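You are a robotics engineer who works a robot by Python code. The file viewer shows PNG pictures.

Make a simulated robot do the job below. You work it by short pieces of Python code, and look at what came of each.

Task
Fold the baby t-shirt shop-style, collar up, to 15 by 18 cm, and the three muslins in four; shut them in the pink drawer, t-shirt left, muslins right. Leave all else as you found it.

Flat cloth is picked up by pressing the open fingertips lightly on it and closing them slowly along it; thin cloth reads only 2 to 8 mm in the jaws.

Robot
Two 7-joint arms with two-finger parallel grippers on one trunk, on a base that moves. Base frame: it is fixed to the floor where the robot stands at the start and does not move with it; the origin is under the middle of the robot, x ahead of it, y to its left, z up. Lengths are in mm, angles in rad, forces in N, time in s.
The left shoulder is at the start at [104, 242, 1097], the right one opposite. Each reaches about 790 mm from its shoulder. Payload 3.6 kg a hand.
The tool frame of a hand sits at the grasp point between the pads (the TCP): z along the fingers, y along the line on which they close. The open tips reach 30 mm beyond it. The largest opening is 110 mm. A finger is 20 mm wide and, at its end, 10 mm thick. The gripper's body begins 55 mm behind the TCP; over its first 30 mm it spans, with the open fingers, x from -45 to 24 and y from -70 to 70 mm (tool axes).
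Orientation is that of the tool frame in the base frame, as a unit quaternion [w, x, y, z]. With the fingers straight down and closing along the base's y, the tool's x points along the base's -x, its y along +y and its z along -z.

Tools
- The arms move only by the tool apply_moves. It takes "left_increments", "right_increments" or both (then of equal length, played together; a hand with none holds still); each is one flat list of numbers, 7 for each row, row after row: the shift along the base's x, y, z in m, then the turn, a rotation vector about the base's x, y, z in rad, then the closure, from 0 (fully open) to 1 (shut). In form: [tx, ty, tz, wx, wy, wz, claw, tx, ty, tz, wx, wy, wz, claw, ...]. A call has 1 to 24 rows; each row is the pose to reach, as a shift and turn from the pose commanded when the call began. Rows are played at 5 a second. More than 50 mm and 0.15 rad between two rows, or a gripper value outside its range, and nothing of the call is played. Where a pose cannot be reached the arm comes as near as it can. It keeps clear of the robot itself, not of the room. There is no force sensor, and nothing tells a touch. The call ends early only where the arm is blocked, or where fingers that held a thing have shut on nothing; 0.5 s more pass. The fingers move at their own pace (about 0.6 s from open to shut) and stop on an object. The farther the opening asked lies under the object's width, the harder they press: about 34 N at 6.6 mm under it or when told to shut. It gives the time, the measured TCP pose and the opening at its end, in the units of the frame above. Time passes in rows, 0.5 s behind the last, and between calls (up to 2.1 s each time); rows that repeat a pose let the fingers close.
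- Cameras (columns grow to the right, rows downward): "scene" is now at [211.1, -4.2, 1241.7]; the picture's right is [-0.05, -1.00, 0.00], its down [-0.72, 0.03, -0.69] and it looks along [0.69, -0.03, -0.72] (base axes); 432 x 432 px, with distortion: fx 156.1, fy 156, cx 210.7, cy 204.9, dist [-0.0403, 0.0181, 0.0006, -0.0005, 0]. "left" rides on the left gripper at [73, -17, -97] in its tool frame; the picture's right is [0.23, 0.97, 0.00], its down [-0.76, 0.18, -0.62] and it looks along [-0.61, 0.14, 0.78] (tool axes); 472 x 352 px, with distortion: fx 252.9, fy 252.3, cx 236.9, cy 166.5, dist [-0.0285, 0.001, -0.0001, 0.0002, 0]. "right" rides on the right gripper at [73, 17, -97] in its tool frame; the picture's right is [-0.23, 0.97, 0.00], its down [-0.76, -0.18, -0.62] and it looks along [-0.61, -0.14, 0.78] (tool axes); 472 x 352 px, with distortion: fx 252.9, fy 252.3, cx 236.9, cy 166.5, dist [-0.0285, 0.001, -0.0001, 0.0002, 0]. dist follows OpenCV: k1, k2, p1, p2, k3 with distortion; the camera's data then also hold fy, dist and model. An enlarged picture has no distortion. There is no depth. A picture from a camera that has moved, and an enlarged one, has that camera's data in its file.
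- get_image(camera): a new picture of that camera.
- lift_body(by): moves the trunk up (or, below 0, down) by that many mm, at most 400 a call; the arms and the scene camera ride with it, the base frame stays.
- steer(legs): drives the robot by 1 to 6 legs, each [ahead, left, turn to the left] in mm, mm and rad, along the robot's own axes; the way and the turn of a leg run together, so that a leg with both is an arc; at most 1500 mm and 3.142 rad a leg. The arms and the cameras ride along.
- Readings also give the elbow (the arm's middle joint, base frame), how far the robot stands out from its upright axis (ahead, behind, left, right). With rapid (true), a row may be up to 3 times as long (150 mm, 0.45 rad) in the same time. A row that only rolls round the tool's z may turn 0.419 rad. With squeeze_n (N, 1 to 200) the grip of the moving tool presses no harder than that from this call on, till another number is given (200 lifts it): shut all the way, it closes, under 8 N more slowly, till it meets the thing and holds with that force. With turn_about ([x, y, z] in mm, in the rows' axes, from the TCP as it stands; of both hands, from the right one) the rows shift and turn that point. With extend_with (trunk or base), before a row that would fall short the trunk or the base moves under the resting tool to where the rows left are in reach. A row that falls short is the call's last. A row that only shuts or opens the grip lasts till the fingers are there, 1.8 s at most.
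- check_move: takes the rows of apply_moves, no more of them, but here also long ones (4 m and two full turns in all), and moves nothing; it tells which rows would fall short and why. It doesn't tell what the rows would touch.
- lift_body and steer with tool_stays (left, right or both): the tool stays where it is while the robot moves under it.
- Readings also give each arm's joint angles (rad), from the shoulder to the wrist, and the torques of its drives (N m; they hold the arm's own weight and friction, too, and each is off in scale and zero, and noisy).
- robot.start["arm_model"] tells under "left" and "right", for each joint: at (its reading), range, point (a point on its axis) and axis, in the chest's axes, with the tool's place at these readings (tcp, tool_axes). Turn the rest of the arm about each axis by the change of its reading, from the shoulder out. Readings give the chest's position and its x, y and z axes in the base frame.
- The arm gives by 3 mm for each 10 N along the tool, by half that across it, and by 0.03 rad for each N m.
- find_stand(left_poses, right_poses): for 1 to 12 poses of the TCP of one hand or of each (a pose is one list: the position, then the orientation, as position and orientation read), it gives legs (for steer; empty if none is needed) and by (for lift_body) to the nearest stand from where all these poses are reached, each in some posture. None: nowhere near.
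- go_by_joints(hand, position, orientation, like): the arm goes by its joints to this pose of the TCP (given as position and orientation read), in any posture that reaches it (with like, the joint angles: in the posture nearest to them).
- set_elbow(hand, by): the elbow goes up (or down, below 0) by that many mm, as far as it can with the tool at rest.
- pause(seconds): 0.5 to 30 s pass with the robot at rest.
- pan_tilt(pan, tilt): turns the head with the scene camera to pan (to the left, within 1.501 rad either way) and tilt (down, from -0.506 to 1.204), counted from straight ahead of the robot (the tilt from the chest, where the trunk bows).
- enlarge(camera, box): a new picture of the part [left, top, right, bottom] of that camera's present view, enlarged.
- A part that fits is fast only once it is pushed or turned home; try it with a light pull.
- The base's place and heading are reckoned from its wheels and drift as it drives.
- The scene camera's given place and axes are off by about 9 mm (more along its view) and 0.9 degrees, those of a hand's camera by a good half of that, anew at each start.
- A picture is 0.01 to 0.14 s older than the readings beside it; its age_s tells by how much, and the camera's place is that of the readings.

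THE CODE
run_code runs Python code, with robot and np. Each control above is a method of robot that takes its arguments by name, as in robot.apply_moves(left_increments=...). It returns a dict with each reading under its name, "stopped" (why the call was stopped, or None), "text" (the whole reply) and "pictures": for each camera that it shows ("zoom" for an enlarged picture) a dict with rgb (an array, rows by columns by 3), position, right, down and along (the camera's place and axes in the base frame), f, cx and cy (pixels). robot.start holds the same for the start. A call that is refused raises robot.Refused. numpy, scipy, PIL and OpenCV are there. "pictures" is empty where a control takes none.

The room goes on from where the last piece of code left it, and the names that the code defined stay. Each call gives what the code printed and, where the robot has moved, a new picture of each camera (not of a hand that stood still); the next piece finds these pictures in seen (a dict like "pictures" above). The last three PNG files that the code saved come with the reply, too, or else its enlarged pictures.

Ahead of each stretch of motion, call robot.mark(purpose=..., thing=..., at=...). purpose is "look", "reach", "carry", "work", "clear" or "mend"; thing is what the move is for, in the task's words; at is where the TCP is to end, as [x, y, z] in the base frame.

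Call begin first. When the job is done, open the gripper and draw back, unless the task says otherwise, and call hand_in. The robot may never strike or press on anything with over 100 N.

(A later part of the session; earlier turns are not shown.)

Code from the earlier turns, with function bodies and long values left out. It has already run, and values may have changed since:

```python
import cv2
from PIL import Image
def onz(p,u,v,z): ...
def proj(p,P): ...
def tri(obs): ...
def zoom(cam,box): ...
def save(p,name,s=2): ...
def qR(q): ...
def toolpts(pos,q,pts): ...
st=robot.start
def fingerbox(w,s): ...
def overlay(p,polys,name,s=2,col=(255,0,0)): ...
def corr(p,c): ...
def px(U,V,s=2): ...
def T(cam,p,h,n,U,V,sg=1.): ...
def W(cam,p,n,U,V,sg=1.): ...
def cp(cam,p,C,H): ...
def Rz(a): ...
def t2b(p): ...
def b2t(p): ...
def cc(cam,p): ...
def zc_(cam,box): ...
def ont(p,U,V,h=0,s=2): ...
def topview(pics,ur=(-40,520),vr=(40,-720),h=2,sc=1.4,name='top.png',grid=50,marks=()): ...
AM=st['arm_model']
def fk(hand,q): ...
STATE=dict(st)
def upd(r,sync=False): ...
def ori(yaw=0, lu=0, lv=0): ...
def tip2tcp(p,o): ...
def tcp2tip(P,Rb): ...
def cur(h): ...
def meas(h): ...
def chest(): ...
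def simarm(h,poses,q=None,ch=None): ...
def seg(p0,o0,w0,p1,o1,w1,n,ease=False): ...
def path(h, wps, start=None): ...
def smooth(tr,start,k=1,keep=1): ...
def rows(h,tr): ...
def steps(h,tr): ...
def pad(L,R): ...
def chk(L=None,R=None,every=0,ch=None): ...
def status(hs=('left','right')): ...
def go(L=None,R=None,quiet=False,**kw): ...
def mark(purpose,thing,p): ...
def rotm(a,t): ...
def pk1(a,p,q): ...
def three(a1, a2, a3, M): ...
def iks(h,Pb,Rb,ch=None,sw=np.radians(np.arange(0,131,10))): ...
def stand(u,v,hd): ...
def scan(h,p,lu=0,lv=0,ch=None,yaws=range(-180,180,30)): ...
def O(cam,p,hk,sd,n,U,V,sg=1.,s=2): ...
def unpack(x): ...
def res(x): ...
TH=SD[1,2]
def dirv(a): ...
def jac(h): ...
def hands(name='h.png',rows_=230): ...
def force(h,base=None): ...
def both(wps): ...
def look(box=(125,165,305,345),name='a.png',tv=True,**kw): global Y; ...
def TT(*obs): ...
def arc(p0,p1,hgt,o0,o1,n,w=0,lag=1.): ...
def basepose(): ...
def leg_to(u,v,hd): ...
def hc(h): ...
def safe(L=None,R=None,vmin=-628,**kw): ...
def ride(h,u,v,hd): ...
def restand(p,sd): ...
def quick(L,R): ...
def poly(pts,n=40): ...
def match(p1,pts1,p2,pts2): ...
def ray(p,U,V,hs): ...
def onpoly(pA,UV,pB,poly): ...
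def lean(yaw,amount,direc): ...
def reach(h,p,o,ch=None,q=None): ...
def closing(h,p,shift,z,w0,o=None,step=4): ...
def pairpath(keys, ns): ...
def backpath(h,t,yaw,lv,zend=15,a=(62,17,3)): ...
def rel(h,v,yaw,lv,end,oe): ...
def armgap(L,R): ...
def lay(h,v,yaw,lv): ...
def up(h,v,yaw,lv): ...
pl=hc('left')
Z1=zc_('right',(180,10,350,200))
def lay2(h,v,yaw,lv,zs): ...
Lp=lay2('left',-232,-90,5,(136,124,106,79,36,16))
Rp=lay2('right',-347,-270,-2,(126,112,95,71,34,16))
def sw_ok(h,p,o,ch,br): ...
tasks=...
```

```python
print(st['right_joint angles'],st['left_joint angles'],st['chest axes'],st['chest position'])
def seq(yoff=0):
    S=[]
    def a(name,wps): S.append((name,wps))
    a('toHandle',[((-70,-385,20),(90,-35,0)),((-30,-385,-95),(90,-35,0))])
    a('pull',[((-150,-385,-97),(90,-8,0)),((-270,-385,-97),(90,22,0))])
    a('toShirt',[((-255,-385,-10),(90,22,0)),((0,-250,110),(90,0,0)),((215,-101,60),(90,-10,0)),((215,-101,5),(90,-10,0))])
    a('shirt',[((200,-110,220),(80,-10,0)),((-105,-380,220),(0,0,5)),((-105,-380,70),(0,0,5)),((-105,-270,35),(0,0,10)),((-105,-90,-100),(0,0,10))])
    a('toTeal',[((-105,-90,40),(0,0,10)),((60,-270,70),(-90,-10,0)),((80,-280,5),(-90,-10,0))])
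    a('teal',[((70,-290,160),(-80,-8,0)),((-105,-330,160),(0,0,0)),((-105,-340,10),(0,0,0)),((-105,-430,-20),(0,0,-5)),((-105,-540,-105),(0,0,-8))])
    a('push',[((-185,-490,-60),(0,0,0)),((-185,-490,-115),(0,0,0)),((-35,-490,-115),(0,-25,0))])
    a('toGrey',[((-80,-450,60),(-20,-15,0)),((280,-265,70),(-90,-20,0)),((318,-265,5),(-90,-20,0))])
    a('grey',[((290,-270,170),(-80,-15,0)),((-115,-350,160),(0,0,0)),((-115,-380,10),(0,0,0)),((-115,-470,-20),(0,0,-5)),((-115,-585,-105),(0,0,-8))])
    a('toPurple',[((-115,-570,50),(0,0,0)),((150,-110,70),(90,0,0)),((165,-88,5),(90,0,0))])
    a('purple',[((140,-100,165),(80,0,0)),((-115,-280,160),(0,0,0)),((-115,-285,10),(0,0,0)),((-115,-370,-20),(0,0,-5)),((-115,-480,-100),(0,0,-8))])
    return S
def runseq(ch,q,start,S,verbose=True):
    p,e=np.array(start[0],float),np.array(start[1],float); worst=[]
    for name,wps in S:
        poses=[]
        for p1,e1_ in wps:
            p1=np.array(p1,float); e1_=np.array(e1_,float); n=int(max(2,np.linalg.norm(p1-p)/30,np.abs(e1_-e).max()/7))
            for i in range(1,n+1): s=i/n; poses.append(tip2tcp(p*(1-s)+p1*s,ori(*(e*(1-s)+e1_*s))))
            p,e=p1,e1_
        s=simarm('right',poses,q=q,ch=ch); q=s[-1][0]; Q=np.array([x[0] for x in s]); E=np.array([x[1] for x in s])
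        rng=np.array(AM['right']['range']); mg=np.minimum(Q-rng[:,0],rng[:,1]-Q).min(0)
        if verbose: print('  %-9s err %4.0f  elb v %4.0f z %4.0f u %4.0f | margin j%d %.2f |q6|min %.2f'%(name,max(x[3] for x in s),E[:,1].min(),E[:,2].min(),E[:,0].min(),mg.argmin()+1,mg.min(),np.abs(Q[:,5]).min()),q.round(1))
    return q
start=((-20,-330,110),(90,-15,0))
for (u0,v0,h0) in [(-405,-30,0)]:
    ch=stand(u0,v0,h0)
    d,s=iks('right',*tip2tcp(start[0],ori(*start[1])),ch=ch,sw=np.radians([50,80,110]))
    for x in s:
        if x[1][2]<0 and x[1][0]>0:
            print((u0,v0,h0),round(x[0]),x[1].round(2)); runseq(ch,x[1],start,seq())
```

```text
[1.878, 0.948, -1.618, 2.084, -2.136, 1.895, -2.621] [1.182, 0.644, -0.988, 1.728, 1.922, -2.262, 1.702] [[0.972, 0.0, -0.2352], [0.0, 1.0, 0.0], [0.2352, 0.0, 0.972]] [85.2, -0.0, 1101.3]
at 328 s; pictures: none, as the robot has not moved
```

```python
start=((60,-350,90),(90,-10,0))
for (u0,v0,h0) in [(-405,-30,0)]:
    ch=stand(u0,v0,h0)
    d,s=iks('right',*tip2tcp(start[0],ori(*start[1])),ch=ch,sw=np.radians([50,80,110]))
    print(d)
    for x in s:
        if x[1][2]<0 and x[1][0]>0:
            print((u0,v0,h0),round(x[0]),x[1].round(2)); runseq(ch,x[1],start,seq())
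```

```text
332.8168320429471
(-405, -30, 0) 50 [ 0.76  0.85 -0.28  2.17  2.28 -2.79  0.36]
  toHandle  err   47  elb v -491 z   10 u -347 | margin j2 0.02 |q6|min 1.74 [ 0.  -0.4  0.7  2.3  0.9 -1.7 -1.8]
  pull      err   22  elb v -175 z   29 u -395 | margin j2 0.02 |q6|min 1.92 [-0.2 -0.4  0.7  2.4  1.  -2.8 -1.2]
  toShirt   err  135  elb v -203 z   31 u -408 | margin j2 0.02 |q6|min 2.39 [ 1.  -0.2 -0.3  1.3  0.9 -2.4 -0.3]
  shirt     err  178  elb v -188 z   31 u -377 | margin j2 0.02 |q6|min 2.56 [-0.1 -0.3 -0.6  2.1  0.5 -2.7  1.4]
  toTeal    err   74  elb v -164 z   35 u -395 | margin j2 0.02 |q6|min 2.84 [ 0.6 -0.4  0.3  2.1  0.8 -2.8  2.3]
  teal      err  188  elb v -287 z   40 u -221 | margin j2 0.02 |q6|min 2.61 [ 0.8 -0.   1.4  1.8  0.5 -2.6 -0.5]
  push      err    0  elb v -263 z   32 u -202 | margin j2 0.10 |q6|min 2.15 [ 0.6 -0.3  1.3  2.   0.7 -2.1 -0.6]
  toGrey    err   35  elb v -239 z   54 u -157 | margin j2 0.02 |q6|min 1.85 [ 1.1 -0.1  0.2  1.   0.4 -1.8  2. ]
  grey      err  132  elb v -330 z   67 u -130 | margin j2 0.02 |q6|min 1.99 [ 0.8  0.1  1.4  1.7  0.4 -2.6 -0.5]
  toPurple  err   85  elb v -325 z   66 u -158 | margin j2 0.02 |q6|min 2.64 [ 0.9 -0.4 -0.1  1.3  1.  -2.8 -0.1]
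  purple    err  481  elb v -478 z  127 u -121 | margin j4 0.02 |q6|min 1.82 [ 1.   0.8 -0.3  0.1  1.6 -1.8 -0.4]
(-405, -30, 0) 80 [ 1.29  1.21 -1.03  2.17  1.95 -1.95 -0.05]
  toHandle  err   47  elb v -585 z  280 u -378 | margin j3 0.02 |q6|min 0.82 [ 1.7  1.4 -2.5  2.3  0.1 -1.   0.5]
  pull      err    0  elb v -584 z  294 u -297 | margin j3 0.02 |q6|min 0.98 [ 1.7  1.5 -2.5  2.4  1.4 -1.3 -0.2]
  toShirt   err   33  elb v -584 z  274 u -363 | margin j3 0.02 |q6|min 1.16 [ 1.9  0.2 -2.2  1.3  2.  -1.2 -0.2]
  shirt     err   69  elb v -584 z  316 u -276 | margin j1 0.02 |q6|min 1.08 [ 1.9 -0.1 -2.4  2.1  1.6 -1.1  2.5]
  toTeal    err   17  elb v -476 z  356 u -103 | margin j3 0.02 |q6|min 0.90 [ 2.3  0.7 -2.5  2.   1.7 -0.9  3. ]
  teal      err   35  elb v -584 z  255 u -370 | margin j1 0.02 |q6|min 0.96 [ 2.1  1.8 -2.5  1.8  1.8 -1.1  0.4]
  push      err    0  elb v -584 z  276 u -440 | margin j3 0.02 |q6|min 0.57 [ 1.9  1.6 -2.5  2.   0.6 -0.6  1.2]
  toGrey    err    0  elb v -584 z  283 u -399 | margin j4 0.02 |q6|min 0.72 [ 1.7  0.5 -1.8  1.   1.7 -1.2  2.5]
  grey      err   36  elb v -584 z  217 u -399 | margin j1 0.02 |q6|min 1.16 [ 2.2  1.8 -2.5  1.7  1.9 -1.2  0.2]
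  toPurple  err    0  elb v -585 z  278 u -404 | margin j3 0.19 |q6|min 1.32 [ 1.7  0.3 -1.8  1.3  2.  -1.6 -0. ]
  purple    err   52  elb v -584 z  280 u -346 | margin j3 0.02 |q6|min 1.09 [ 2.1  1.8 -2.5  2.   1.6 -1.1  0.6]
(-405, -30, 0) 80 [ 1.29  1.21 -1.03  2.17 -2.46  1.95  1.82]
  toHandle  err   63  elb v -585 z  258 u -411 | margin j3 0.02 |q6|min 0.70 [ 2.   1.7 -2.5  2.3 -2.8  0.7  2.5]
  pull      err   47  elb v -584 z  296 u -309 | margin j3 0.02 |q6|min 0.81 [ 1.7  1.5 -2.5  2.4 -2.5  1.3  2.2]
  toShirt   err   34  elb v -584 z  272 u -364 | margin j3 0.02 |q6|min 1.17 [ 1.9  0.2 -2.2  1.3 -1.7  1.2  2.3]
  shirt     err  247  elb v -581 z   95 u -324 | margin j4 0.02 |q6|min 1.21 [ 0.   0.8 -0.2  2.5 -2.8  2.1  3. ]
code10:32: RuntimeWarning: divide by zero encountered in scalar divide
  q=np.clip(q+dq*min(1,.2/np.abs(dq).max()),rng[:,0]+.02,rng[:,1]-.02)
  toTeal    err  318  elb v -520 z   39 u -406 | margin j2 0.02 |q6|min 1.63 [-0.2 -0.4  0.8  2.5 -2.8  1.6  3. ]
  teal      err  316  elb v -562 z   23 u -400 | margin j2 0.02 |q6|min 1.71 [-0.3  0.8  0.5  1.8 -2.6  1.9  2.4]
  push      err    0  elb v -508 z   88 u -474 | margin j5 0.02 |q6|min 1.42 [-0.3  0.6  0.4  2.  -2.8  1.4  2.6]
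  toGrey    err  445  elb v -516 z  100 u -419 | margin j4 0.02 |q6|min 0.22 [ 1.6 -0.   2.5  0.1 -2.2 -1.3  1.9]
  grey      err  343  elb v -544 z  219 u -186 | margin j4 0.02 |q6|min 1.38 [ 1.2  1.   2.5  0.1 -0.7 -2.8  0.1]
  toPurple  err  257  elb v -545 z  230 u -178 | margin j4 0.02 |q6|min 2.84 [ 1.8 -0.4  2.5  0.1 -1.3 -2.8  0.1]
  purple    err  358  elb v -515 z  198 u -148 | margin j4 0.02 |q6|min 2.84 [ 1.2  0.8  2.5  0.1 -0.7 -2.8  0.3]
(-405, -30, 0) 110 [ 2.48  1.13 -2.43  2.17  1.9  -1.33 -0.24]
  toHandle  err   47  elb v -584 z  247 u -422 | margin j3 0.02 |q6|min 0.93 [ 1.7  1.4 -2.5  2.3  0.1 -1.   0.5]
  pull      err    0  elb v -584 z  294 u -297 | margin j3 0.02 |q6|min 0.98 [ 1.7  1.5 -2.5  2.4  1.4 -1.3 -0.2]
  toShirt   err   33  elb v -584 z  274 u -363 | margin j3 0.02 |q6|min 1.16 [ 1.9  0.2 -2.2  1.3  2.  -1.2 -0.2]
  shirt     err   69  elb v -584 z  316 u -276 | margin j1 0.02 |q6|min 1.08 [ 1.9 -0.1 -2.4  2.1  1.6 -1.1  2.5]
  toTeal    err   17  elb v -476 z  356 u -103 | margin j3 0.02 |q6|min 0.90 [ 2.3  0.7 -2.5  2.   1.7 -0.9  3. ]
  teal      err   35  elb v -584 z  255 u -370 | margin j1 0.02 |q6|min 0.96 [ 2.1  1.8 -2.5  1.8  1.8 -1.1  0.4]
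  push      err    0  elb v -584 z  276 u -440 | margin j3 0.02 |q6|min 0.57 [ 1.9  1.6 -2.5  2.   0.6 -0.6  1.2]
  toGrey    err    0  elb v -584 z  283 u -399 | margin j4 0.02 |q6|min 0.72 [ 1.7  0.5 -1.8  1.   1.7 -1.2  2.5]
  grey      err   36  elb v -584 z  217 u -399 | margin j1 0.02 |q6|min 1.16 [ 2.2  1.8 -2.5  1.7  1.9 -1.2  0.2]
  toPurple  err    0  elb v -585 z  278 u -404 | margin j3 0.19 |q6|min 1.32 [ 1.7  0.3 -1.8  1.3  2.  -1.6 -0. ]
  purple    err   52  elb v -584 z  280 u -346 | margin j3 0.02 |q6|min 1.09 [ 2.1  1.8 -2.5  2.   1.6 -1.1  0.6]
(-405, -30, 0) 110 [ 2.48  1.13 -2.43  2.17 -1.99  1.33  2.16]
  toHandle  err   63  elb v -584 z  233 u -429 | margin j3 0.02 |q6|min 0.70 [ 2.   1.7 -2.5  2.3 -2.8  0.7  2.5]
  pull      err   47  elb v -584 z  296 u -309 | margin j3 0.02 |q6|min 0.81 [ 1.7  1.5 -2.5  2.4 -2.5  1.3  2.2]
  toShirt   err   34  elb v -584 z  272 u -364 | margin j3 0.02 |q6|min 1.17 [ 1.9  0.2 -2.2  1.3 -1.7  1.2  2.3]
  shirt     err  247  elb v -581 z   95 u -324 | margin j4 0.02 |q6|min 1.21 [ 0.   0.8 -0.2  2.5 -2.8  2.1  3. ]
  toTeal    err  318  elb v -520 z   39 u -406 | margin j2 0.02 |q6|min 1.63 [-0.2 -0.4  0.8  2.5 -2.8  1.6  3. ]
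  teal      err  316  elb v -562 z   23 u -400 | margin j2 0.02 |q6|min 1.71 [-0.3  0.8  0.5  1.8 -2.6  1.9  2.4]
  push      err    0  elb v -508 z   88 u -474 | margin j5 0.02 |q6|min 1.42 [-0.3  0.6  0.4  2.  -2.8  1.4  2.6]
  toGrey    err  445  elb v -516 z  100 u -419 | margin j4 0.02 |q6|min 0.22 [ 1.6 -0.   2.5  0.1 -2.2 -1.3  1.9]
  grey      err  343  elb v -544 z  219 u -186 | margin j4 0.02 |q6|min 1.38 [ 1.2  1.   2.5  0.1 -0.7 -2.8  0.1]
  toPurple  err  257  elb v -545 z  230 u -178 | margin j4 0.02 |q6|min 2.84 [ 1.8 -0.4  2.5  0.1 -1.3 -2.8  0.1]
  purple    err  358  elb v -515 z  198 u -148 | margin j4 0.02 |q6|min 2.84 [ 1.2  0.8  2.5  0.1 -0.7 -2.8  0.3]
at 328 s; pictures: none, as the robot has not moved
```

```python
def seq2(y=-270,yp=-90,X=300,le=0):
    S=[]
    def a(name,wps): S.append((name,wps))
    a('toHandle',[((-65,-390,10),(y,-30,0)),((-32,-390,-95),(y,-30,0))])
    a('pull',[((-40-X/2,-390,-97),(y,-3,0)),((-44-X,-390,-97),(y,24,0))])
    a('toShirt',[((-20-X,-390,-10),(y,28,0)),((-50,-250,80),(y,5,0)),((200,-101,60),(y,-15,0)),((215,-101,5),(y,-15,0))])
    a('shirt',[((150,-110,60),(y,-15,0)),((-60,-165,60),(y,-5,0)),((-178,-170,10),(y,le,5)),((-250,-170,-105),(y,le,8))])
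    a('toTeal',[((-240,-170,-10),(y,8,8)),((60,-270,70),(y,-10,0)),((80,-280,5),(y,-10,0))])
    a('teal',[((30,-330,50),(y,-8,0)),((-60,-500,40),(y,-5,0)),((-120,-530,-5),(y,le,0)),((-160,-530,-105),(y,le,0))])
    a('toGrey',[((-150,-520,20),(y,0,0)),((270,-265,70),(y,-32,0)),((318,-265,5),(y,-32,0))])
    a('grey',[((250,-270,50),(y,-25,0)),((-20,-400,50),(y,-8,0)),((-120,-410,-5),(y,le,0)),((-160,-410,-105),(y,le,0))])
    a('toPurple',[((-140,-410,40),(y,5,0)),((150,-110,70),(yp,0,0)),((165,-88,5),(yp,0,0))])
    a('purple',[((140,-100,165),(yp,0,0)),((-60,-460,120),(y,5,0)),((-130,-470,0),(y,le,0)),((-260,-470,-105),(y,le,0))])
    return S
start=((60,-350,90),(-270,-10,0))
for (u0,v0,h0) in [(-470,-30,0),(-470,-70,0)]:
    ch=stand(u0,v0,h0)
    d,s=iks('right',*tip2tcp(start[0],ori(*start[1])),ch=ch,sw=np.radians([95]))
    for x in s:
        if x[1][2]<0 and x[1][0]>0:
            print((u0,v0,h0),round(x[0]),x[1].round(2)); runseq(ch,x[1],start,seq2(yp=-90 if x[1][5]>0 else -450))
```

```text
(-470, -30, 0) 95 [ 1.9   1.1  -1.74  1.9   1.94 -1.62 -0.26]
  toHandle  err    0  elb v -585 z  275 u -358 | margin j4 0.05 |q6|min 0.90 [ 1.4  1.3 -2.   2.1  0.5 -0.9  0.1]
  pull      err    0  elb v -584 z  281 u -351 | margin j4 0.11 |q6|min 0.94 [ 1.4  1.6 -2.3  2.4  1.4 -1.3 -0.2]
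  toShirt   err   11  elb v -585 z  304 u -386 | margin j4 0.02 |q6|min 1.26 [ 1.8  0.1 -2.   0.9  1.9 -1.3 -0.3]
  shirt     err    4  elb v -424 z  262 u -105 | margin j4 0.02 |q6|min 1.28 [ 1.7  0.1 -2.5  2.4  1.3 -1.4  1.3]
  toTeal    err   10  elb v -464 z  296 u -141 | margin j4 0.02 |q6|min 1.00 [ 2.1  0.7 -2.4  1.8  1.8 -1.  -0.2]
  teal      err    0  elb v -584 z  258 u -407 | margin j3 0.02 |q6|min 1.05 [ 2.1  1.7 -2.5  1.9  1.5 -1.1 -0.9]
  toGrey    err    0  elb v -585 z  278 u -430 | margin j3 0.13 |q6|min 0.86 [ 1.7  0.3 -1.9  0.7  1.7 -0.9 -0.8]
  grey      err    0  elb v -583 z  303 u -330 | margin j3 0.09 |q6|min 0.96 [ 1.9  1.4 -2.5  2.2  1.3 -1.1 -0.3]
  toPurple  err    0  elb v -584 z  308 u -346 | margin j3 0.13 |q6|min 1.24 [ 1.9 -0.  -2.4  0.9  2.6 -1.3  2.6]
  purple    err    0  elb v -585 z  298 u -461 | margin j3 0.09 |q6|min 1.11 [ 1.8  1.9 -2.5  2.3  1.2 -1.1 -0.7]
(-470, -30, 0) 95 [ 1.9   1.1  -1.74  1.9  -2.17  1.62  1.91]
  toHandle  err   23  elb v -585 z  189 u -374 | margin j5 0.02 |q6|min 0.99 [ 0.1  1.3 -0.5  2.1 -2.8  1.   2.2]
  pull      err   10  elb v -584 z  233 u -353 | margin j5 0.02 |q6|min 1.06 [ 0.2  1.6 -1.   2.4 -2.5  1.3  2.1]
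  toShirt   err   11  elb v -585 z  213 u -352 | margin j4 0.02 |q6|min 1.40 [ 1.4  0.1 -1.1  0.9 -2.8  1.7  1.8]
  shirt     err   25  elb v -442 z  180 u -135 | margin j4 0.02 |q6|min 1.85 [ 1.3  0.5 -2.1  2.4 -2.8  1.8  3. ]
  toTeal    err   10  elb v -501 z  186 u -153 | margin j4 0.02 |q6|min 1.53 [ 1.6  0.9 -1.7  1.8 -2.3  1.5  2.1]
  teal      err    0  elb v -585 z  294 u -384 | margin j4 0.46 |q6|min 1.00 [ 1.5  1.6 -2.   1.9 -2.1  1.   1.7]
  toGrey    err    0  elb v -585 z  250 u -419 | margin j4 0.37 |q6|min 1.02 [ 1.6  0.3 -1.5  0.7 -2.2  1.   1.8]
  grey      err    0  elb v -583 z  269 u -332 | margin j4 0.23 |q6|min 1.15 [ 1.4  1.5 -2.   2.2 -2.5  1.1  2.2]
  toPurple  err    0  elb v -584 z  296 u -345 | margin j4 0.17 |q6|min 1.28 [ 1.7  0.1 -1.9  0.9 -1.9  1.6 -1.2]
  purple    err    0  elb v -585 z  309 u -446 | margin j3 0.18 |q6|min 1.04 [ 1.7  1.9 -2.4  2.3 -2.5  1.   1.9]
(-470, -70, 0) 95 [ 1.89  1.01 -1.73  1.93  1.93 -1.64 -0.14]
  toHandle  err    7  elb v -620 z  266 u -315 | margin j4 0.02 |q6|min 1.05 [ 1.5  1.2 -2.1  2.2  0.6 -1.   0.3]
  pull      err    0  elb v -616 z  271 u -306 | margin j4 0.05 |q6|min 1.08 [ 1.4  1.4 -2.3  2.5  1.3 -1.3 -0. ]
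  toShirt   err   25  elb v -621 z  290 u -320 | margin j3 0.02 |q6|min 1.22 [ 1.8 -0.  -2.1  0.8  2.  -1.2 -0.4]
  shirt     err    0  elb v -403 z  293 u  -92 | margin j3 0.08 |q6|min 1.10 [ 1.8 -0.1 -2.5  2.3  1.3 -1.2  1.4]
  toTeal    err    0  elb v -477 z  327 u -122 | margin j4 0.07 |q6|min 1.01 [ 2.1  0.6 -2.3  1.8  1.8 -1.  -0.1]
  teal      err    0  elb v -624 z  272 u -390 | margin j3 0.02 |q6|min 1.06 [ 2.   1.6 -2.5  2.   1.4 -1.1 -0.7]
  toGrey    err    0  elb v -625 z  276 u -418 | margin j3 0.11 |q6|min 0.89 [ 1.7  0.2 -1.9  0.7  1.7 -0.9 -0.7]
  grey      err    0  elb v -616 z  298 u -292 | margin j3 0.15 |q6|min 1.00 [ 1.8  1.3 -2.4  2.3  1.2 -1.1 -0.1]
  toPurple  err    0  elb v -620 z  309 u -308 | margin j4 0.11 |q6|min 1.22 [ 1.9 -0.2 -2.4  0.7  2.7 -1.4  2.6]
  purple    err    0  elb v -625 z  305 u -418 | margin j5 0.02 |q6|min 1.08 [ 1.7  1.8 -2.5  2.4  1.  -1.1 -0.4]
(-470, -70, 0) 95 [ 1.89  1.01 -1.73  1.93 -2.19  1.64  2.02]
  toHandle  err   33  elb v -621 z  235 u -321 | margin j4 0.02 |q6|min 1.06 [ 0.6  1.3 -1.   2.1 -2.8  1.1  2.3]
  pull      err   24  elb v -616 z  253 u -306 | margin j5 0.02 |q6|min 1.08 [ 1.4  1.4 -2.3  2.5 -2.5  1.3  2.4]
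  toShirt   err   25  elb v -621 z  289 u -319 | margin j3 0.02 |q6|min 1.21 [ 1.8 -0.  -2.1  0.8 -1.7  1.2  2.1]
  shirt     err   23  elb v -428 z  162 u -111 | margin j5 0.02 |q6|min 1.20 [ 1.3  0.4 -2.   2.3 -2.8  1.9  3. ]
  toTeal    err    5  elb v -516 z  168 u -130 | margin j5 0.02 |q6|min 1.62 [ 1.6  0.8 -1.6  1.8 -2.4  1.6  2.1]
  teal      err    0  elb v -625 z  278 u -372 | margin j4 0.39 |q6|min 1.03 [ 1.4  1.6 -1.9  2.  -2.3  1.   1.9]
  toGrey    err    0  elb v -625 z  243 u -404 | margin j4 0.26 |q6|min 1.08 [ 1.5  0.2 -1.4  0.7 -2.4  1.1  1.8]
  grey      err    0  elb v -618 z  257 u -303 | margin j4 0.16 |q6|min 1.25 [ 1.2  1.4 -1.8  2.3 -2.6  1.3  2.3]
  toPurple  err    0  elb v -620 z  284 u -313 | margin j4 0.11 |q6|min 1.37 [ 1.7 -0.1 -1.8  0.7 -1.9  1.6 -1.3]
  purple    err    0  elb v -625 z  309 u -400 | margin j4 0.13 |q6|min 1.02 [ 1.4  1.7 -2.2  2.4 -2.7  1.   2.2]
at 328 s; pictures: none, as the robot has not moved
```

```python
def rel(h,v,end,oe,n=5):
    p=path(h,[((79,v,18),None,22,3),((74,v,48),None,None,2)]); return p+smooth(path(h,[(end,oe,30,n,'e')],start=p[-1]),p[-1][0])
Lp=rel('left',-232,(160,-60,120),ori(-90,0,0),7); Rp=rel('right',-347,(95,-390,105),ori(-280,-6,8),7)
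chk(Lp,Rp); mark('clear','teal muslin',(95,-390,105))
safe(Lp,Rp); look(box=(130,170,290,330),ur=(0,480),vr=(0,-440),sc=2,grid=20,h=8); hands(rows_=240)
```

```text
left 12 rows; step 36 mm 0.040 rad | err max 0.0 elbow v min 9 z min 252 end [189. 227. 321.] [ 1.79  0.9  -1.48  2.34  2.28 -2.    0.87] dq max 0.13
right 12 rows; step 15 mm 0.046 rad | err max 0.0 elbow v min -611 z min 353 end [ -55. -599.  423.] [ 2.23  0.58 -2.03  2.22 -2.01  1.54  2.54] dq max 0.05
every row is in reach
t 330.8
left tip [160.7 -59.  119.7] d [ 0.7  1.  -0.3] rot 0.003 w 28.5 elb [189. 229. 322.] q [ 1.8   0.91 -1.48  2.34  2.28 -2.    0.86] tq [11.4 -0.4  5.9 -1.2 -0.  -0.  -0. ]
right tip [  96.2 -389.7  105.2] d [1.2 0.3 0.2] rot 0.006 w 31.1 elb [ -54. -599.  421.] q [ 2.22  0.58 -2.02  2.22 -2.01  1.55  2.54] tq [13.4 -0.4  3.6 -1.2 -0.3  0.   0.2]
at 331 s; pictures: scene, right, left, a.png, top.png, h.png
```

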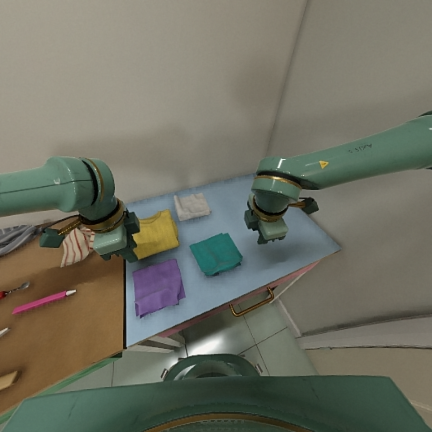

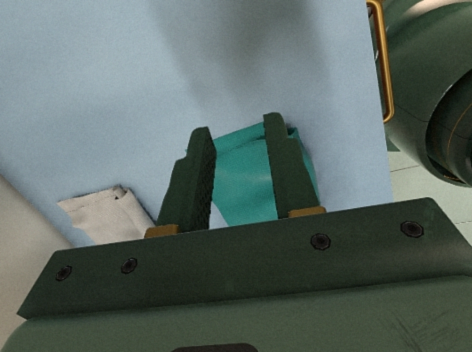

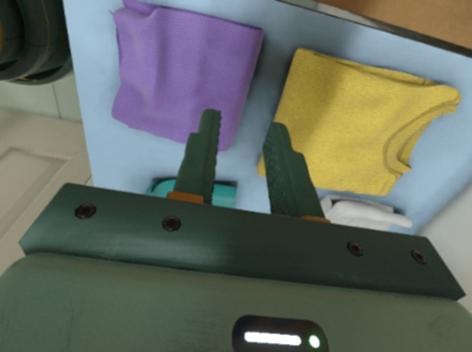

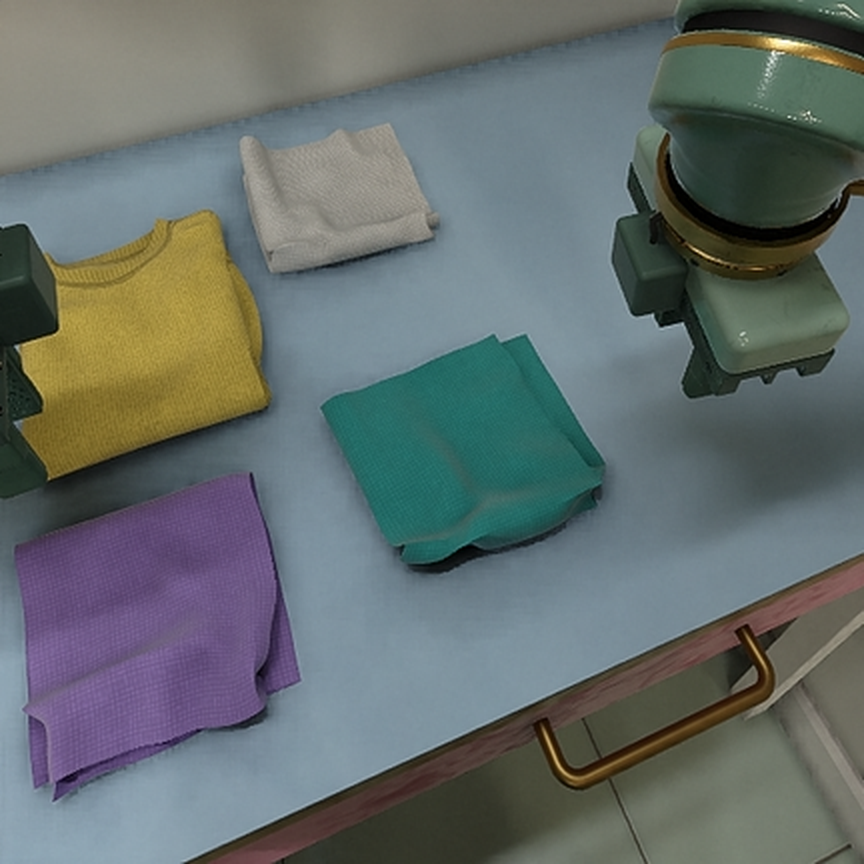

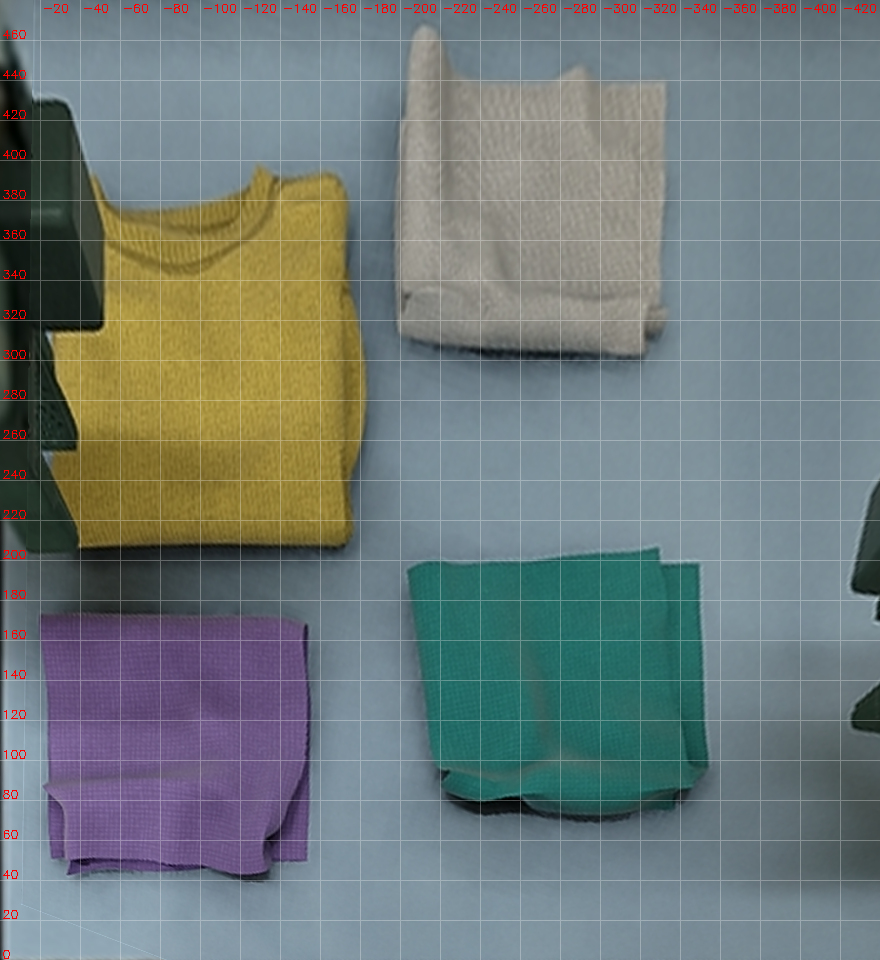

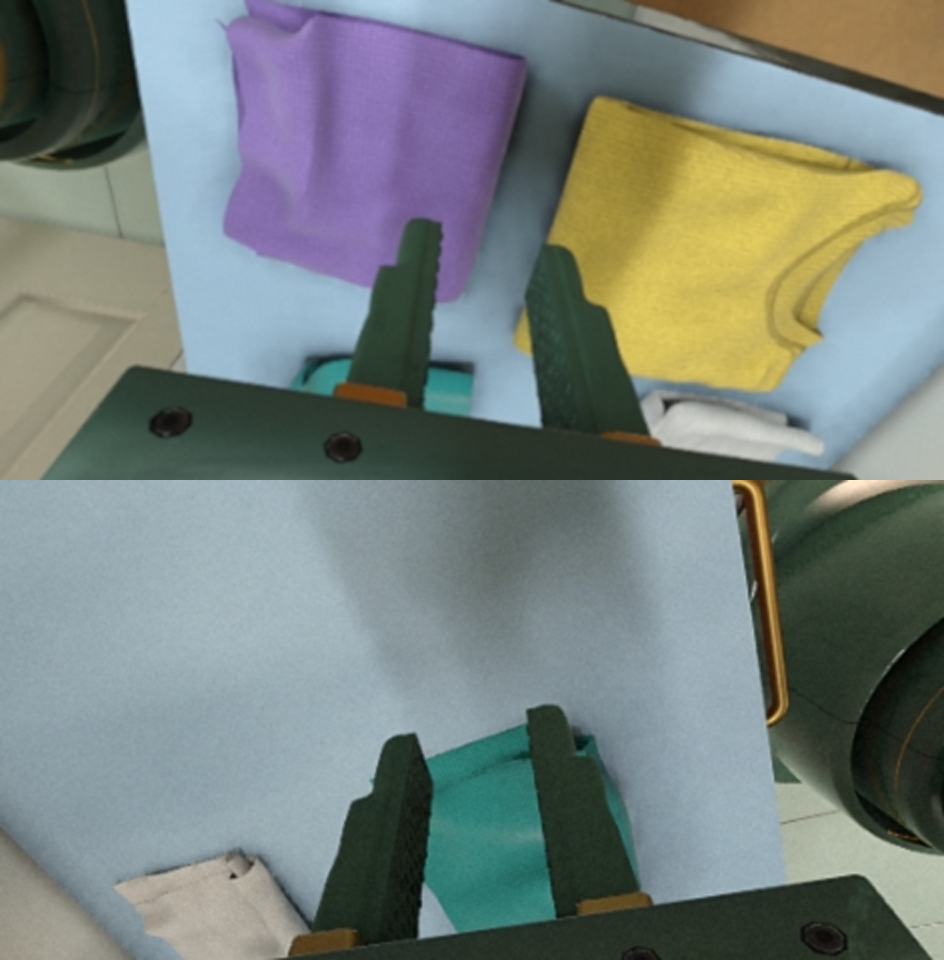

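```python
status()
p=robot.get_image(camera="scene")
save(p['pictures']['scene'],'s.png')
```

```text
left tip [160.7 -59.  119.7] d [ 0.7  1.  -0.3] rot 0.003 w 28.5 elb [189. 229. 322.] q [ 1.8   0.91 -1.48  2.34  2.28 -2.    0.86] tq [11.4 -0.4  5.9 -1.2 -0.  -0.  -0. ]
right tip [  96.2 -389.7  105.2] d [1.2 0.3 0.2] rot 0.006 w 31.1 elb [ -54. -599.  421.] q [ 2.22  0.58 -2.02  2.22 -2.01  1.55  2.54] tq [13.4 -0.4  3.6 -1.2 -0.3  0.   0.2]
at 331 s; pictures: s.png
```

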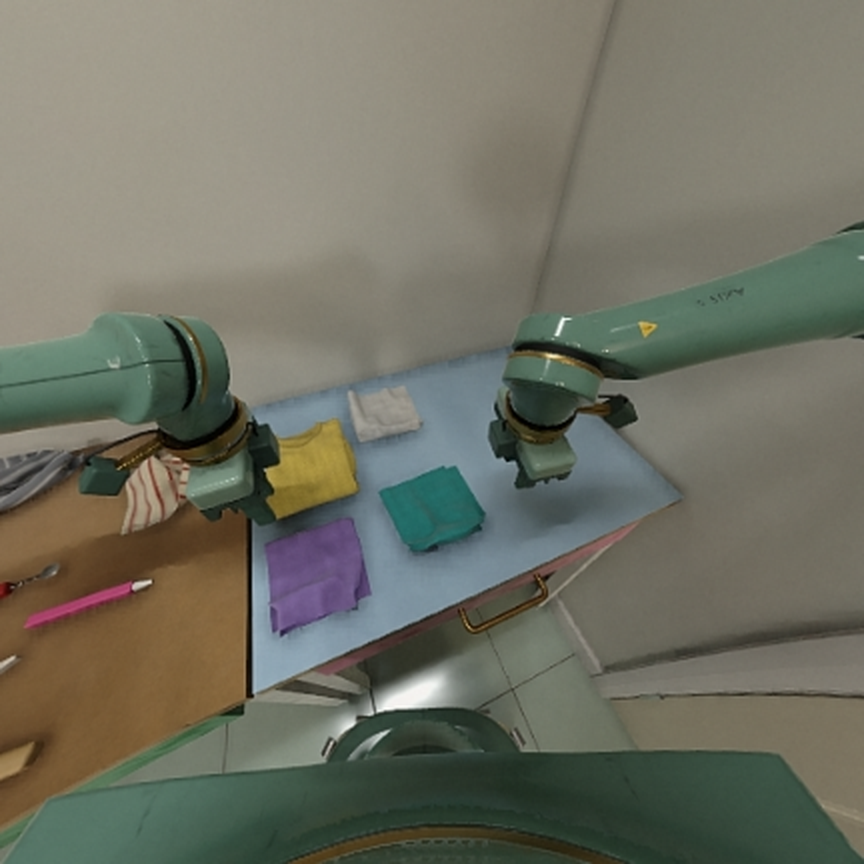

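```python
print(b2t([0,0,0]), TH, basepose(), leg_to(-470,-40,0))
print(STATE.keys())
for k in STATE:
    if 'stand' in k or 'base' in k or 'chest' in k: print(k,STATE[k])
print(STATE['text'])
```

```text
[-528.502  -93.801 -774.052] 0.29243004724471555 (np.float64(-261.9971553731808), np.float64(-114.29928732913957), np.float64(-0.33343004724471553)) [-217.4484360045888, 38.7523566976897, 0.33343004724471553]
dict_keys(['stopped', 'text', 't', 'left_position', 'left_orientation', 'left_width', 'left_joint angles', 'left_joint torques', 'left_elbow', 'right_position', 'right_orientation', 'right_width', 'right_joint angles', 'right_joint torques', 'right_elbow', 'trunk travel left (down, up)', 'robot x, y, heading', 'stands out', 'chest position', 'chest axes', 'head pan, tilt', 'pictures', 'arm_model', "left joints allow a turn about the tool's z of", "right joints allow a turn about the tool's z of", 'right hand out of reach, approached as far as the arm can'])
stands out [480.0, 300.0, 540.0, 460.0]
chest position [341.5, 55.7, 1100.3]
chest axes [[0.9708, -0.04, -0.2365], [0.0412, 0.9992, 0.0], [0.2363, -0.0097, 0.9716]]
t: 330.8
left_position: [650.0, 232.0, 923.8]
left_orientation: [-0.001, 0.596, 0.803, -0.001]
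left_width: 28.5
left_joint angles: [1.796, 0.909, -1.484, 2.344, 2.281, -1.997, 0.862]
left_joint torques: [11.38, -0.4, 5.88, -1.19, -0.04, -0.04, -0.05]
left_elbow: [594.0, 516.2, 1095.9]
right_position: [679.4, -100.1, 908.8]
right_orientation: [-0.007, 0.743, -0.664, 0.086]
right_width: 31.1
right_joint angles: [2.225, 0.585, -2.018, 2.217, -2.014, 1.55, 2.536]
right_joint torques: [13.4, -0.35, 3.56, -1.2, -0.27, 0.05, 0.16]
right_elbow: [600.0, -347.3, 1194.9]
left joints allow a turn about the tool's z of: [4.363, -2.618]
right joints allow a turn about the tool's z of: [1.047, -5.585]
trunk travel left (down, up): [-214.0, 549.0]
robot x, y, heading: [261.1, 57.2, -0.041]
stands out: [480.0, 300.0, 540.0, 460.0]
chest position: [341.5, 55.7, 1100.3]
chest axes: [[0.9708, -0.04, -0.2365], [0.0412, 0.9992, 0.0], [0.2363, -0.0097, 0.9716]]
head pan, tilt: [-0.047, 0.805]
at 331 s; pictures: none, as the robot has not moved
```

```python
mark('reach','pink drawer handle',(-32,-390,-95))
r=robot.steer(legs=[leg_to(-470,-40,0)]); upd(r,True); print(r['text'][:200]); print(basepose()); status()
p=robot.get_image(camera="scene")
save(p['pictures']['scene'],'s.png')
```

```text
t: 332.8
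left_position: [346.2, 364.8, 924.2]
left_orientation: [0.0, 0.447, 0.895, -0.001]
left_width: 28.5
left_joint angles: [1.796, 0.908, -1.484, 2.344, 2.281, -1.997, 0.864]
left_joint torques: 
(np.float64(-475.8852834303093), np.float64(-41.13345735217951), np.float64(0.012569952755284441))
left tip [-91.9 155.7 120.1] d [0. 0. 0.] rot 0.000 w 28.5 elb [-162.  435.  322.] q [ 1.8   0.91 -1.48  2.34  2.28 -2.    0.86] tq [10.1 -0.4  6.4 -1.  -0.2  0.1 -0.1]
right tip [ -40.  -176.7  105.8] d [0. 0. 0.] rot 0.000 w 31.1 elb [-109. -425.  422.] q [ 2.22  0.58 -2.02  2.22 -2.02  1.55  2.54] tq [12.5  0.3  3.5 -1.6 -0.3 -0.   0.2]
at 333 s; pictures: scene, right, left, s.png
```

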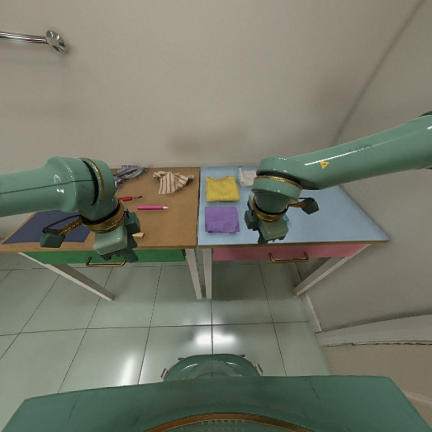

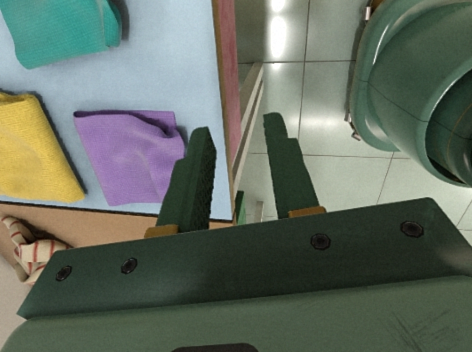

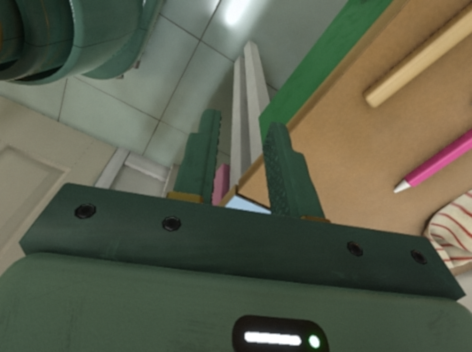

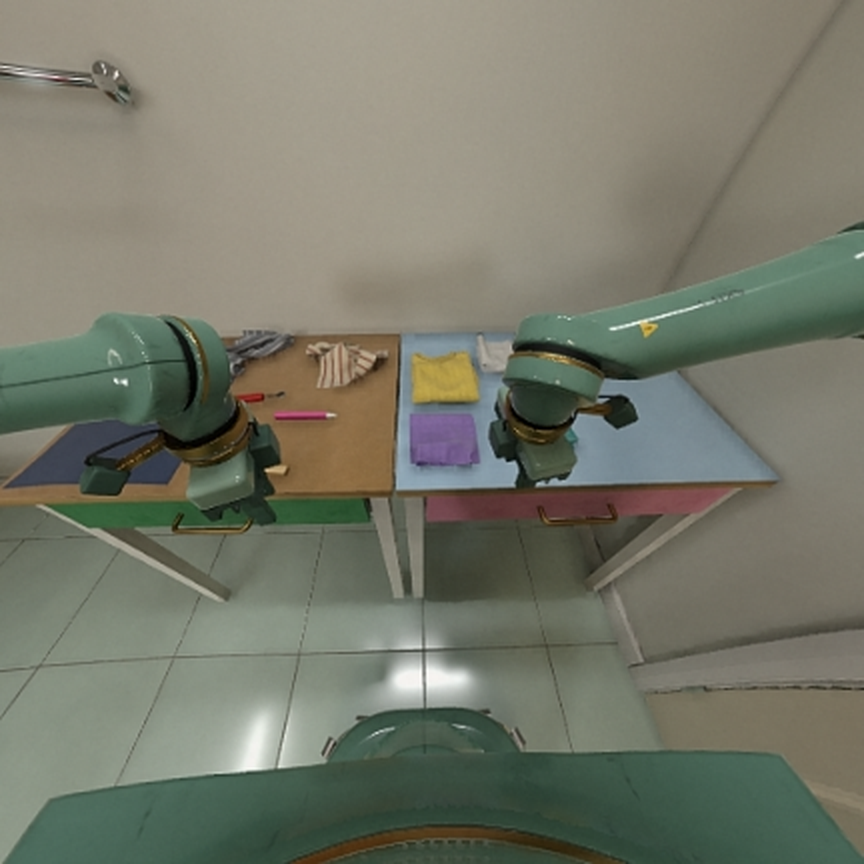

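```python
Z1=zc_('scene',(255,215,335,295)); 
def ov(pic,pts,name,s=2,lines=True):
    im=cv2.resize(pic['rgb'],None,fx=s,fy=s,interpolation=cv2.INTER_CUBIC).copy()
    for poly in pts:
        uv=proj(pic,t2b(np.array(poly,float)))
        uv=((uv+.5)*s-.5).round().astype(int)
        for a in uv: cv2.circle(im,tuple(int(x) for x in a),3,(255,0,0),1)
        if lines:
            for a,b in zip(uv,uv[1:]): cv2.line(im,tuple(int(x) for x in a),tuple(int(x) for x in b),(255,255,0),1)
    Image.fromarray(im).save(name)
H=[(3,-274.5,-81),(-40,-274.5,-81),(-40,-414,-81),(3,-414,-81)]
TE=[(0,0,0),(0,-690,0),(497,-690,0),(497,0,0),(0,0,0)]
DF=[(3,-54,-30),(3,-631,-30),(3,-631,-135),(3,-54,-135),(3,-54,-30)]
ov(Z1,[H,TE,DF],'a.png')
Z2=zc_('scene',(185,130,400,345)); ov(Z2,[H,TE,DF],'b.png')
R0=hc('right'); ov(R0,[[(u,0,0) for u in range(0,300,30)],[(0,v,0) for v in range(0,-330,-30)]],'c.png',lines=False)
```

```text
at 333 s; pictures: a.png, b.png, c.png
```

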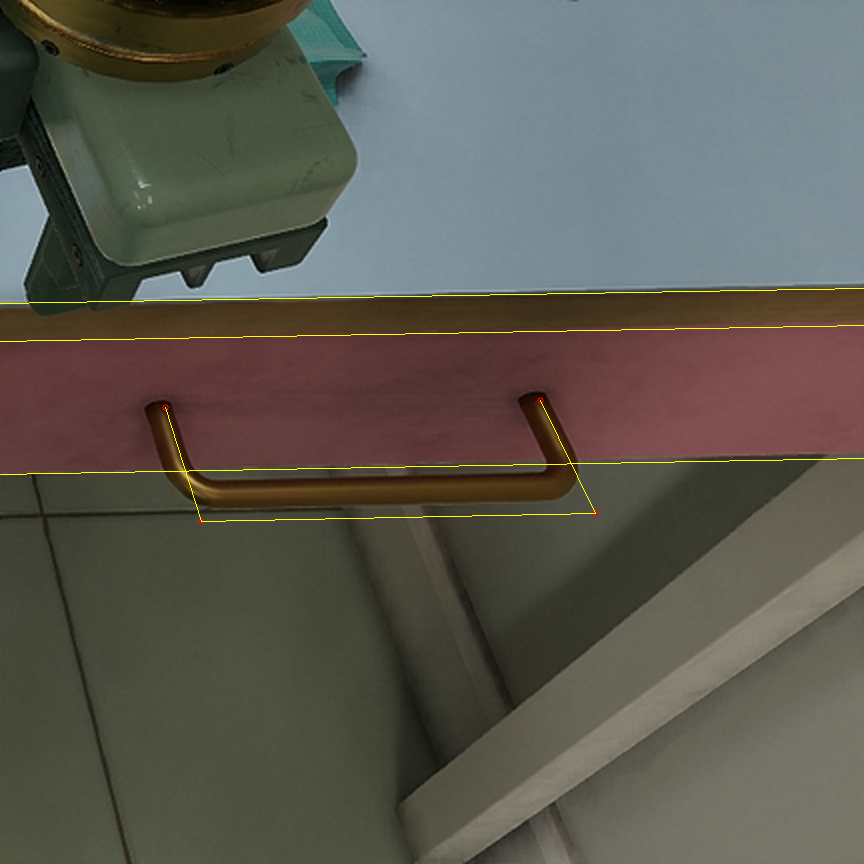

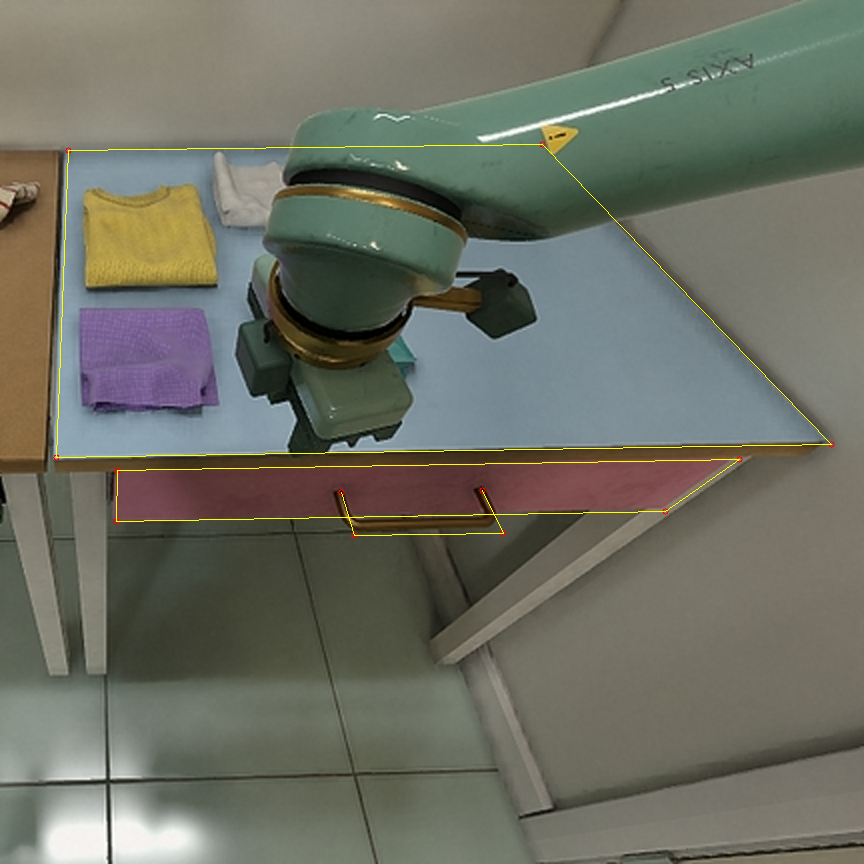

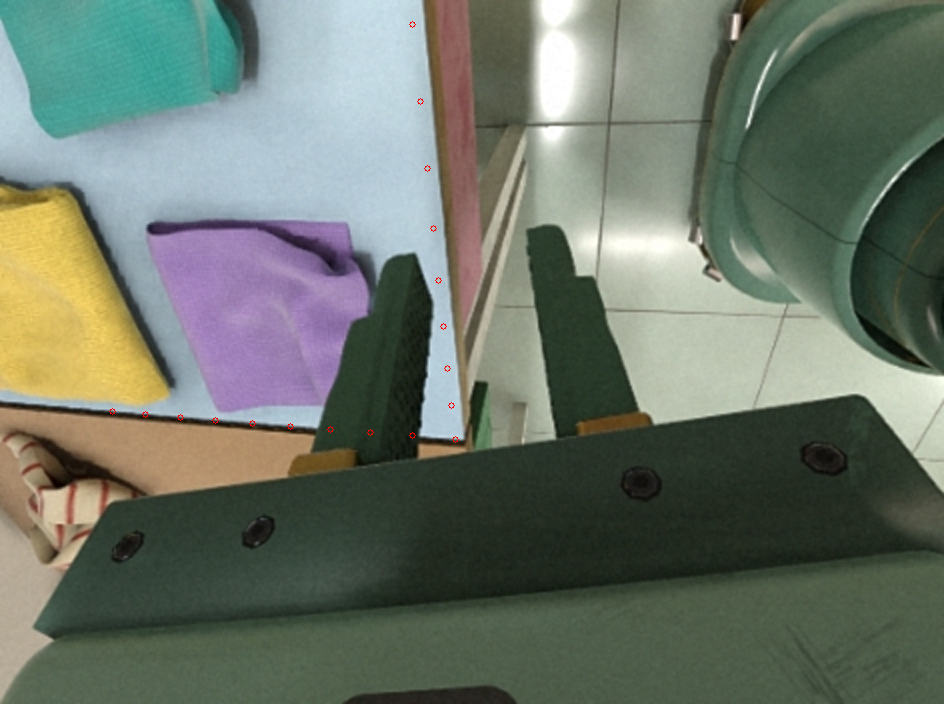

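```python
for z in (-75,-81,-88):
    print(z,[ont(Z1,U,V,z) for U,V in [(158,406),(532,399),(230,492),(380,490),(540,486)]])
print('shoulder',b2t(chest()[1]@np.array(AM['right']['point'][1])+chest()[0]), AM['right']['range'])
print(cur('right')[0], (cur('right')[1]*ori(-260,0,0).inv()).as_rotvec()*57.3)
def seq3(y=-270,yp=-90,X=300,le=0,l0=(-28,-10),l1=(-10,-15)):
    S=seq2(y,yp,X,le)
    S[0]=('toHandle',[((-65,-385,10),(y,*l0)),((-24,-385,-95),(y,*l0))])
    S[1]=('pull',[((-28-X,-385,-95),(y,*l1)),((-28-X,-400,-10),(y,l1[0]+15,l1[1]-10))])
    d=dict(S); d['toShirt']=d['toShirt'][1:]; d['toPurple']=[((-100,-330,70),(y+20,10,-10))]+d['toPurple'][1:]
    return [(k,d[k]) for k in ('toHandle','pull','toPurple','purple','toTeal','teal','toGrey','grey','toShirt','shirt')]
for l0,l1 in [((-28,-10),(-25,-15)),((-28,-10),(0,-15)),((-28,-15),(5,-20))]:
    print(l0,l1); runseq(chest(),STATE['right_joint angles'],(cur('right')[0],(-260,-8,6)),seq3(l0=l0,l1=l1))
```

```text
-75 [array([   0.3, -269.4,  -75. ]), array([   0.4, -407.2,  -75. ]), array([ -32.5, -285.5,  -75. ]), array([ -32.8, -338.4,  -75. ]), array([ -32.4, -395.3,  -75. ])]
-81 [array([   3.3, -271.9,  -81. ]), array([   3.4, -411.1,  -81. ]), array([ -29.8, -288.1,  -81. ]), array([ -30.1, -341.7,  -81. ]), array([ -29.7, -399.2,  -81. ])]
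-88 [array([   6.8, -274.8,  -88. ]), array([   6.9, -415.8,  -88. ]), array([ -26.7, -291.3,  -88. ]), array([ -27. , -345.5,  -88. ]), array([ -26.6, -403.7,  -88. ])]
shoulder [-368.029 -278.575  321.968] [[-1.15192, 2.96706], [-0.40143, 2.56563], [-2.56563, 2.56563], [0.03491, 2.51327], [-2.86234, 2.86234], [-2.86234, 2.86234], [-3.00197, 3.00197]]
[ -39.992 -176.678  105.801] [-5.532 -8.294 -0.399]
(-28, -10) (-25, -15)
  toHandle  err    0  elb v -591 z  290 u -386 | margin j3 0.02 |q6|min 0.58 [ 1.7  1.3 -2.3  2.1 -2.8  0.6  2.9]
  pull      err    0  elb v -587 z  237 u -659 | margin j1 0.02 |q6|min 0.61 [-1.1  0.4  1.   2.5 -2.1  1.6  0.8]
  toPurple  err   19  elb v -585 z  198 u -611 | margin j4 0.02 |q6|min 1.67 [ 1.6  0.1 -1.5  0.8 -2.3  1.8 -1.4]
  purple    err    0  elb v -591 z  274 u -369 | margin j4 0.21 |q6|min 0.77 [ 0.5  1.8 -1.4  2.3 -2.6  0.8  2.3]
  toTeal    err   38  elb v -592 z  228 u -365 | margin j4 0.02 |q6|min 0.94 [ 1.7  0.9 -1.7  1.8 -2.3  1.5  2.1]
  teal      err    0  elb v -592 z  302 u -384 | margin j3 0.44 |q6|min 1.02 [ 1.6  1.7 -2.1  1.9 -2.2  1.   1.7]
  toGrey    err    0  elb v -592 z  255 u -420 | margin j4 0.36 |q6|min 0.99 [ 1.6  0.3 -1.6  0.7 -2.2  1.   1.8]
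  grey      err    0  elb v -589 z  276 u -327 | margin j4 0.22 |q6|min 1.14 [ 1.5  1.5 -2.1  2.2 -2.5  1.1  2.2]
  toShirt   err    0  elb v -582 z  277 u -297 | margin j4 0.22 |q6|min 1.26 [ 1.7  0.1 -1.7  0.9 -2.2  1.4  2. ]
  shirt     err   24  elb v -450 z  176 u -118 | margin j4 0.02 |q6|min 1.48 [ 1.3  0.5 -2.   2.3 -2.8  1.9  3. ]
(-28, -10) (0, -15)
  toHandle  err    0  elb v -591 z  290 u -386 | margin j3 0.02 |q6|min 0.58 [ 1.7  1.3 -2.3  2.1 -2.8  0.6  2.9]
  pull      err    0  elb v -591 z  298 u -476 | margin j5 0.07 |q6|min 0.60 [ 1.3  2.1 -1.9  2.4 -1.8  1.2  1.4]
  toPurple  err    0  elb v -592 z  286 u -460 | margin j4 0.07 |q6|min 1.25 [ 1.7  0.1 -1.8  0.8 -2.   1.6 -1.3]
  purple    err    0  elb v -592 z  307 u -421 | margin j4 0.21 |q6|min 0.96 [ 1.5  1.8 -2.2  2.3 -2.5  1.   2.1]
  toTeal    err   38  elb v -591 z  228 u -406 | margin j3 0.02 |q6|min 1.08 [ 1.7  0.9 -1.7  1.8 -2.3  1.5  2.1]
  teal      err    0  elb v -592 z  303 u -384 | margin j3 0.44 |q6|min 1.02 [ 1.6  1.7 -2.1  1.9 -2.2  1.   1.7]
  toGrey    err    0  elb v -592 z  255 u -420 | margin j4 0.36 |q6|min 0.99 [ 1.6  0.3 -1.6  0.7 -2.2  1.   1.8]
  grey      err    0  elb v -589 z  276 u -327 | margin j4 0.22 |q6|min 1.14 [ 1.5  1.5 -2.1  2.2 -2.5  1.1  2.2]
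  toShirt   err    0  elb v -582 z  277 u -297 | margin j4 0.22 |q6|min 1.26 [ 1.7  0.1 -1.7  0.9 -2.2  1.4  2. ]
  shirt     err   24  elb v -450 z  176 u -118 | margin j4 0.02 |q6|min 1.47 [ 1.3  0.5 -2.   2.3 -2.8  1.9  3. ]
(-28, -15) (5, -20)
  toHandle  err    0  elb v -591 z  287 u -398 | margin j3 0.02 |q6|min 0.40 [ 1.8  1.3 -2.5  2.  -2.8  0.4  2.9]
  pull      err    0  elb v -591 z  296 u -475 | margin j3 0.02 |q6|min 0.42 [ 1.5  2.  -2.   2.3 -1.7  1.4  1.2]
  toPurple  err    0  elb v -592 z  294 u -458 | margin j4 0.14 |q6|min 1.41 [ 1.7  0.  -1.9  0.8 -1.9  1.6 -1.3]
  purple    err    0  elb v -592 z  309 u -441 | margin j3 0.18 |q6|min 1.04 [ 1.7  1.9 -2.4  2.3 -2.5  1.   2. ]
  toTeal    err   38  elb v -590 z  228 u -422 | margin j3 0.02 |q6|min 1.15 [ 1.7  0.9 -1.7  1.8 -2.3  1.5  2.1]
  teal      err    0  elb v -592 z  303 u -384 | margin j3 0.44 |q6|min 1.02 [ 1.6  1.7 -2.1  1.9 -2.2  1.   1.7]
  toGrey    err    0  elb v -592 z  255 u -420 | margin j4 0.36 |q6|min 0.99 [ 1.6  0.3 -1.6  0.7 -2.2  1.   1.8]
  grey      err    0  elb v -589 z  276 u -327 | margin j4 0.22 |q6|min 1.14 [ 1.5  1.5 -2.1  2.2 -2.5  1.1  2.2]
  toShirt   err    0  elb v -582 z  277 u -297 | margin j4 0.22 |q6|min 1.26 [ 1.7  0.1 -1.7  0.9 -2.2  1.4  2. ]
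  shirt     err   24  elb v -450 z  176 u -118 | margin j4 0.02 |q6|min 1.47 [ 1.3  0.5 -2.   2.3 -2.8  1.9  3. ]
at 333 s; pictures: none, as the robot has not moved
```

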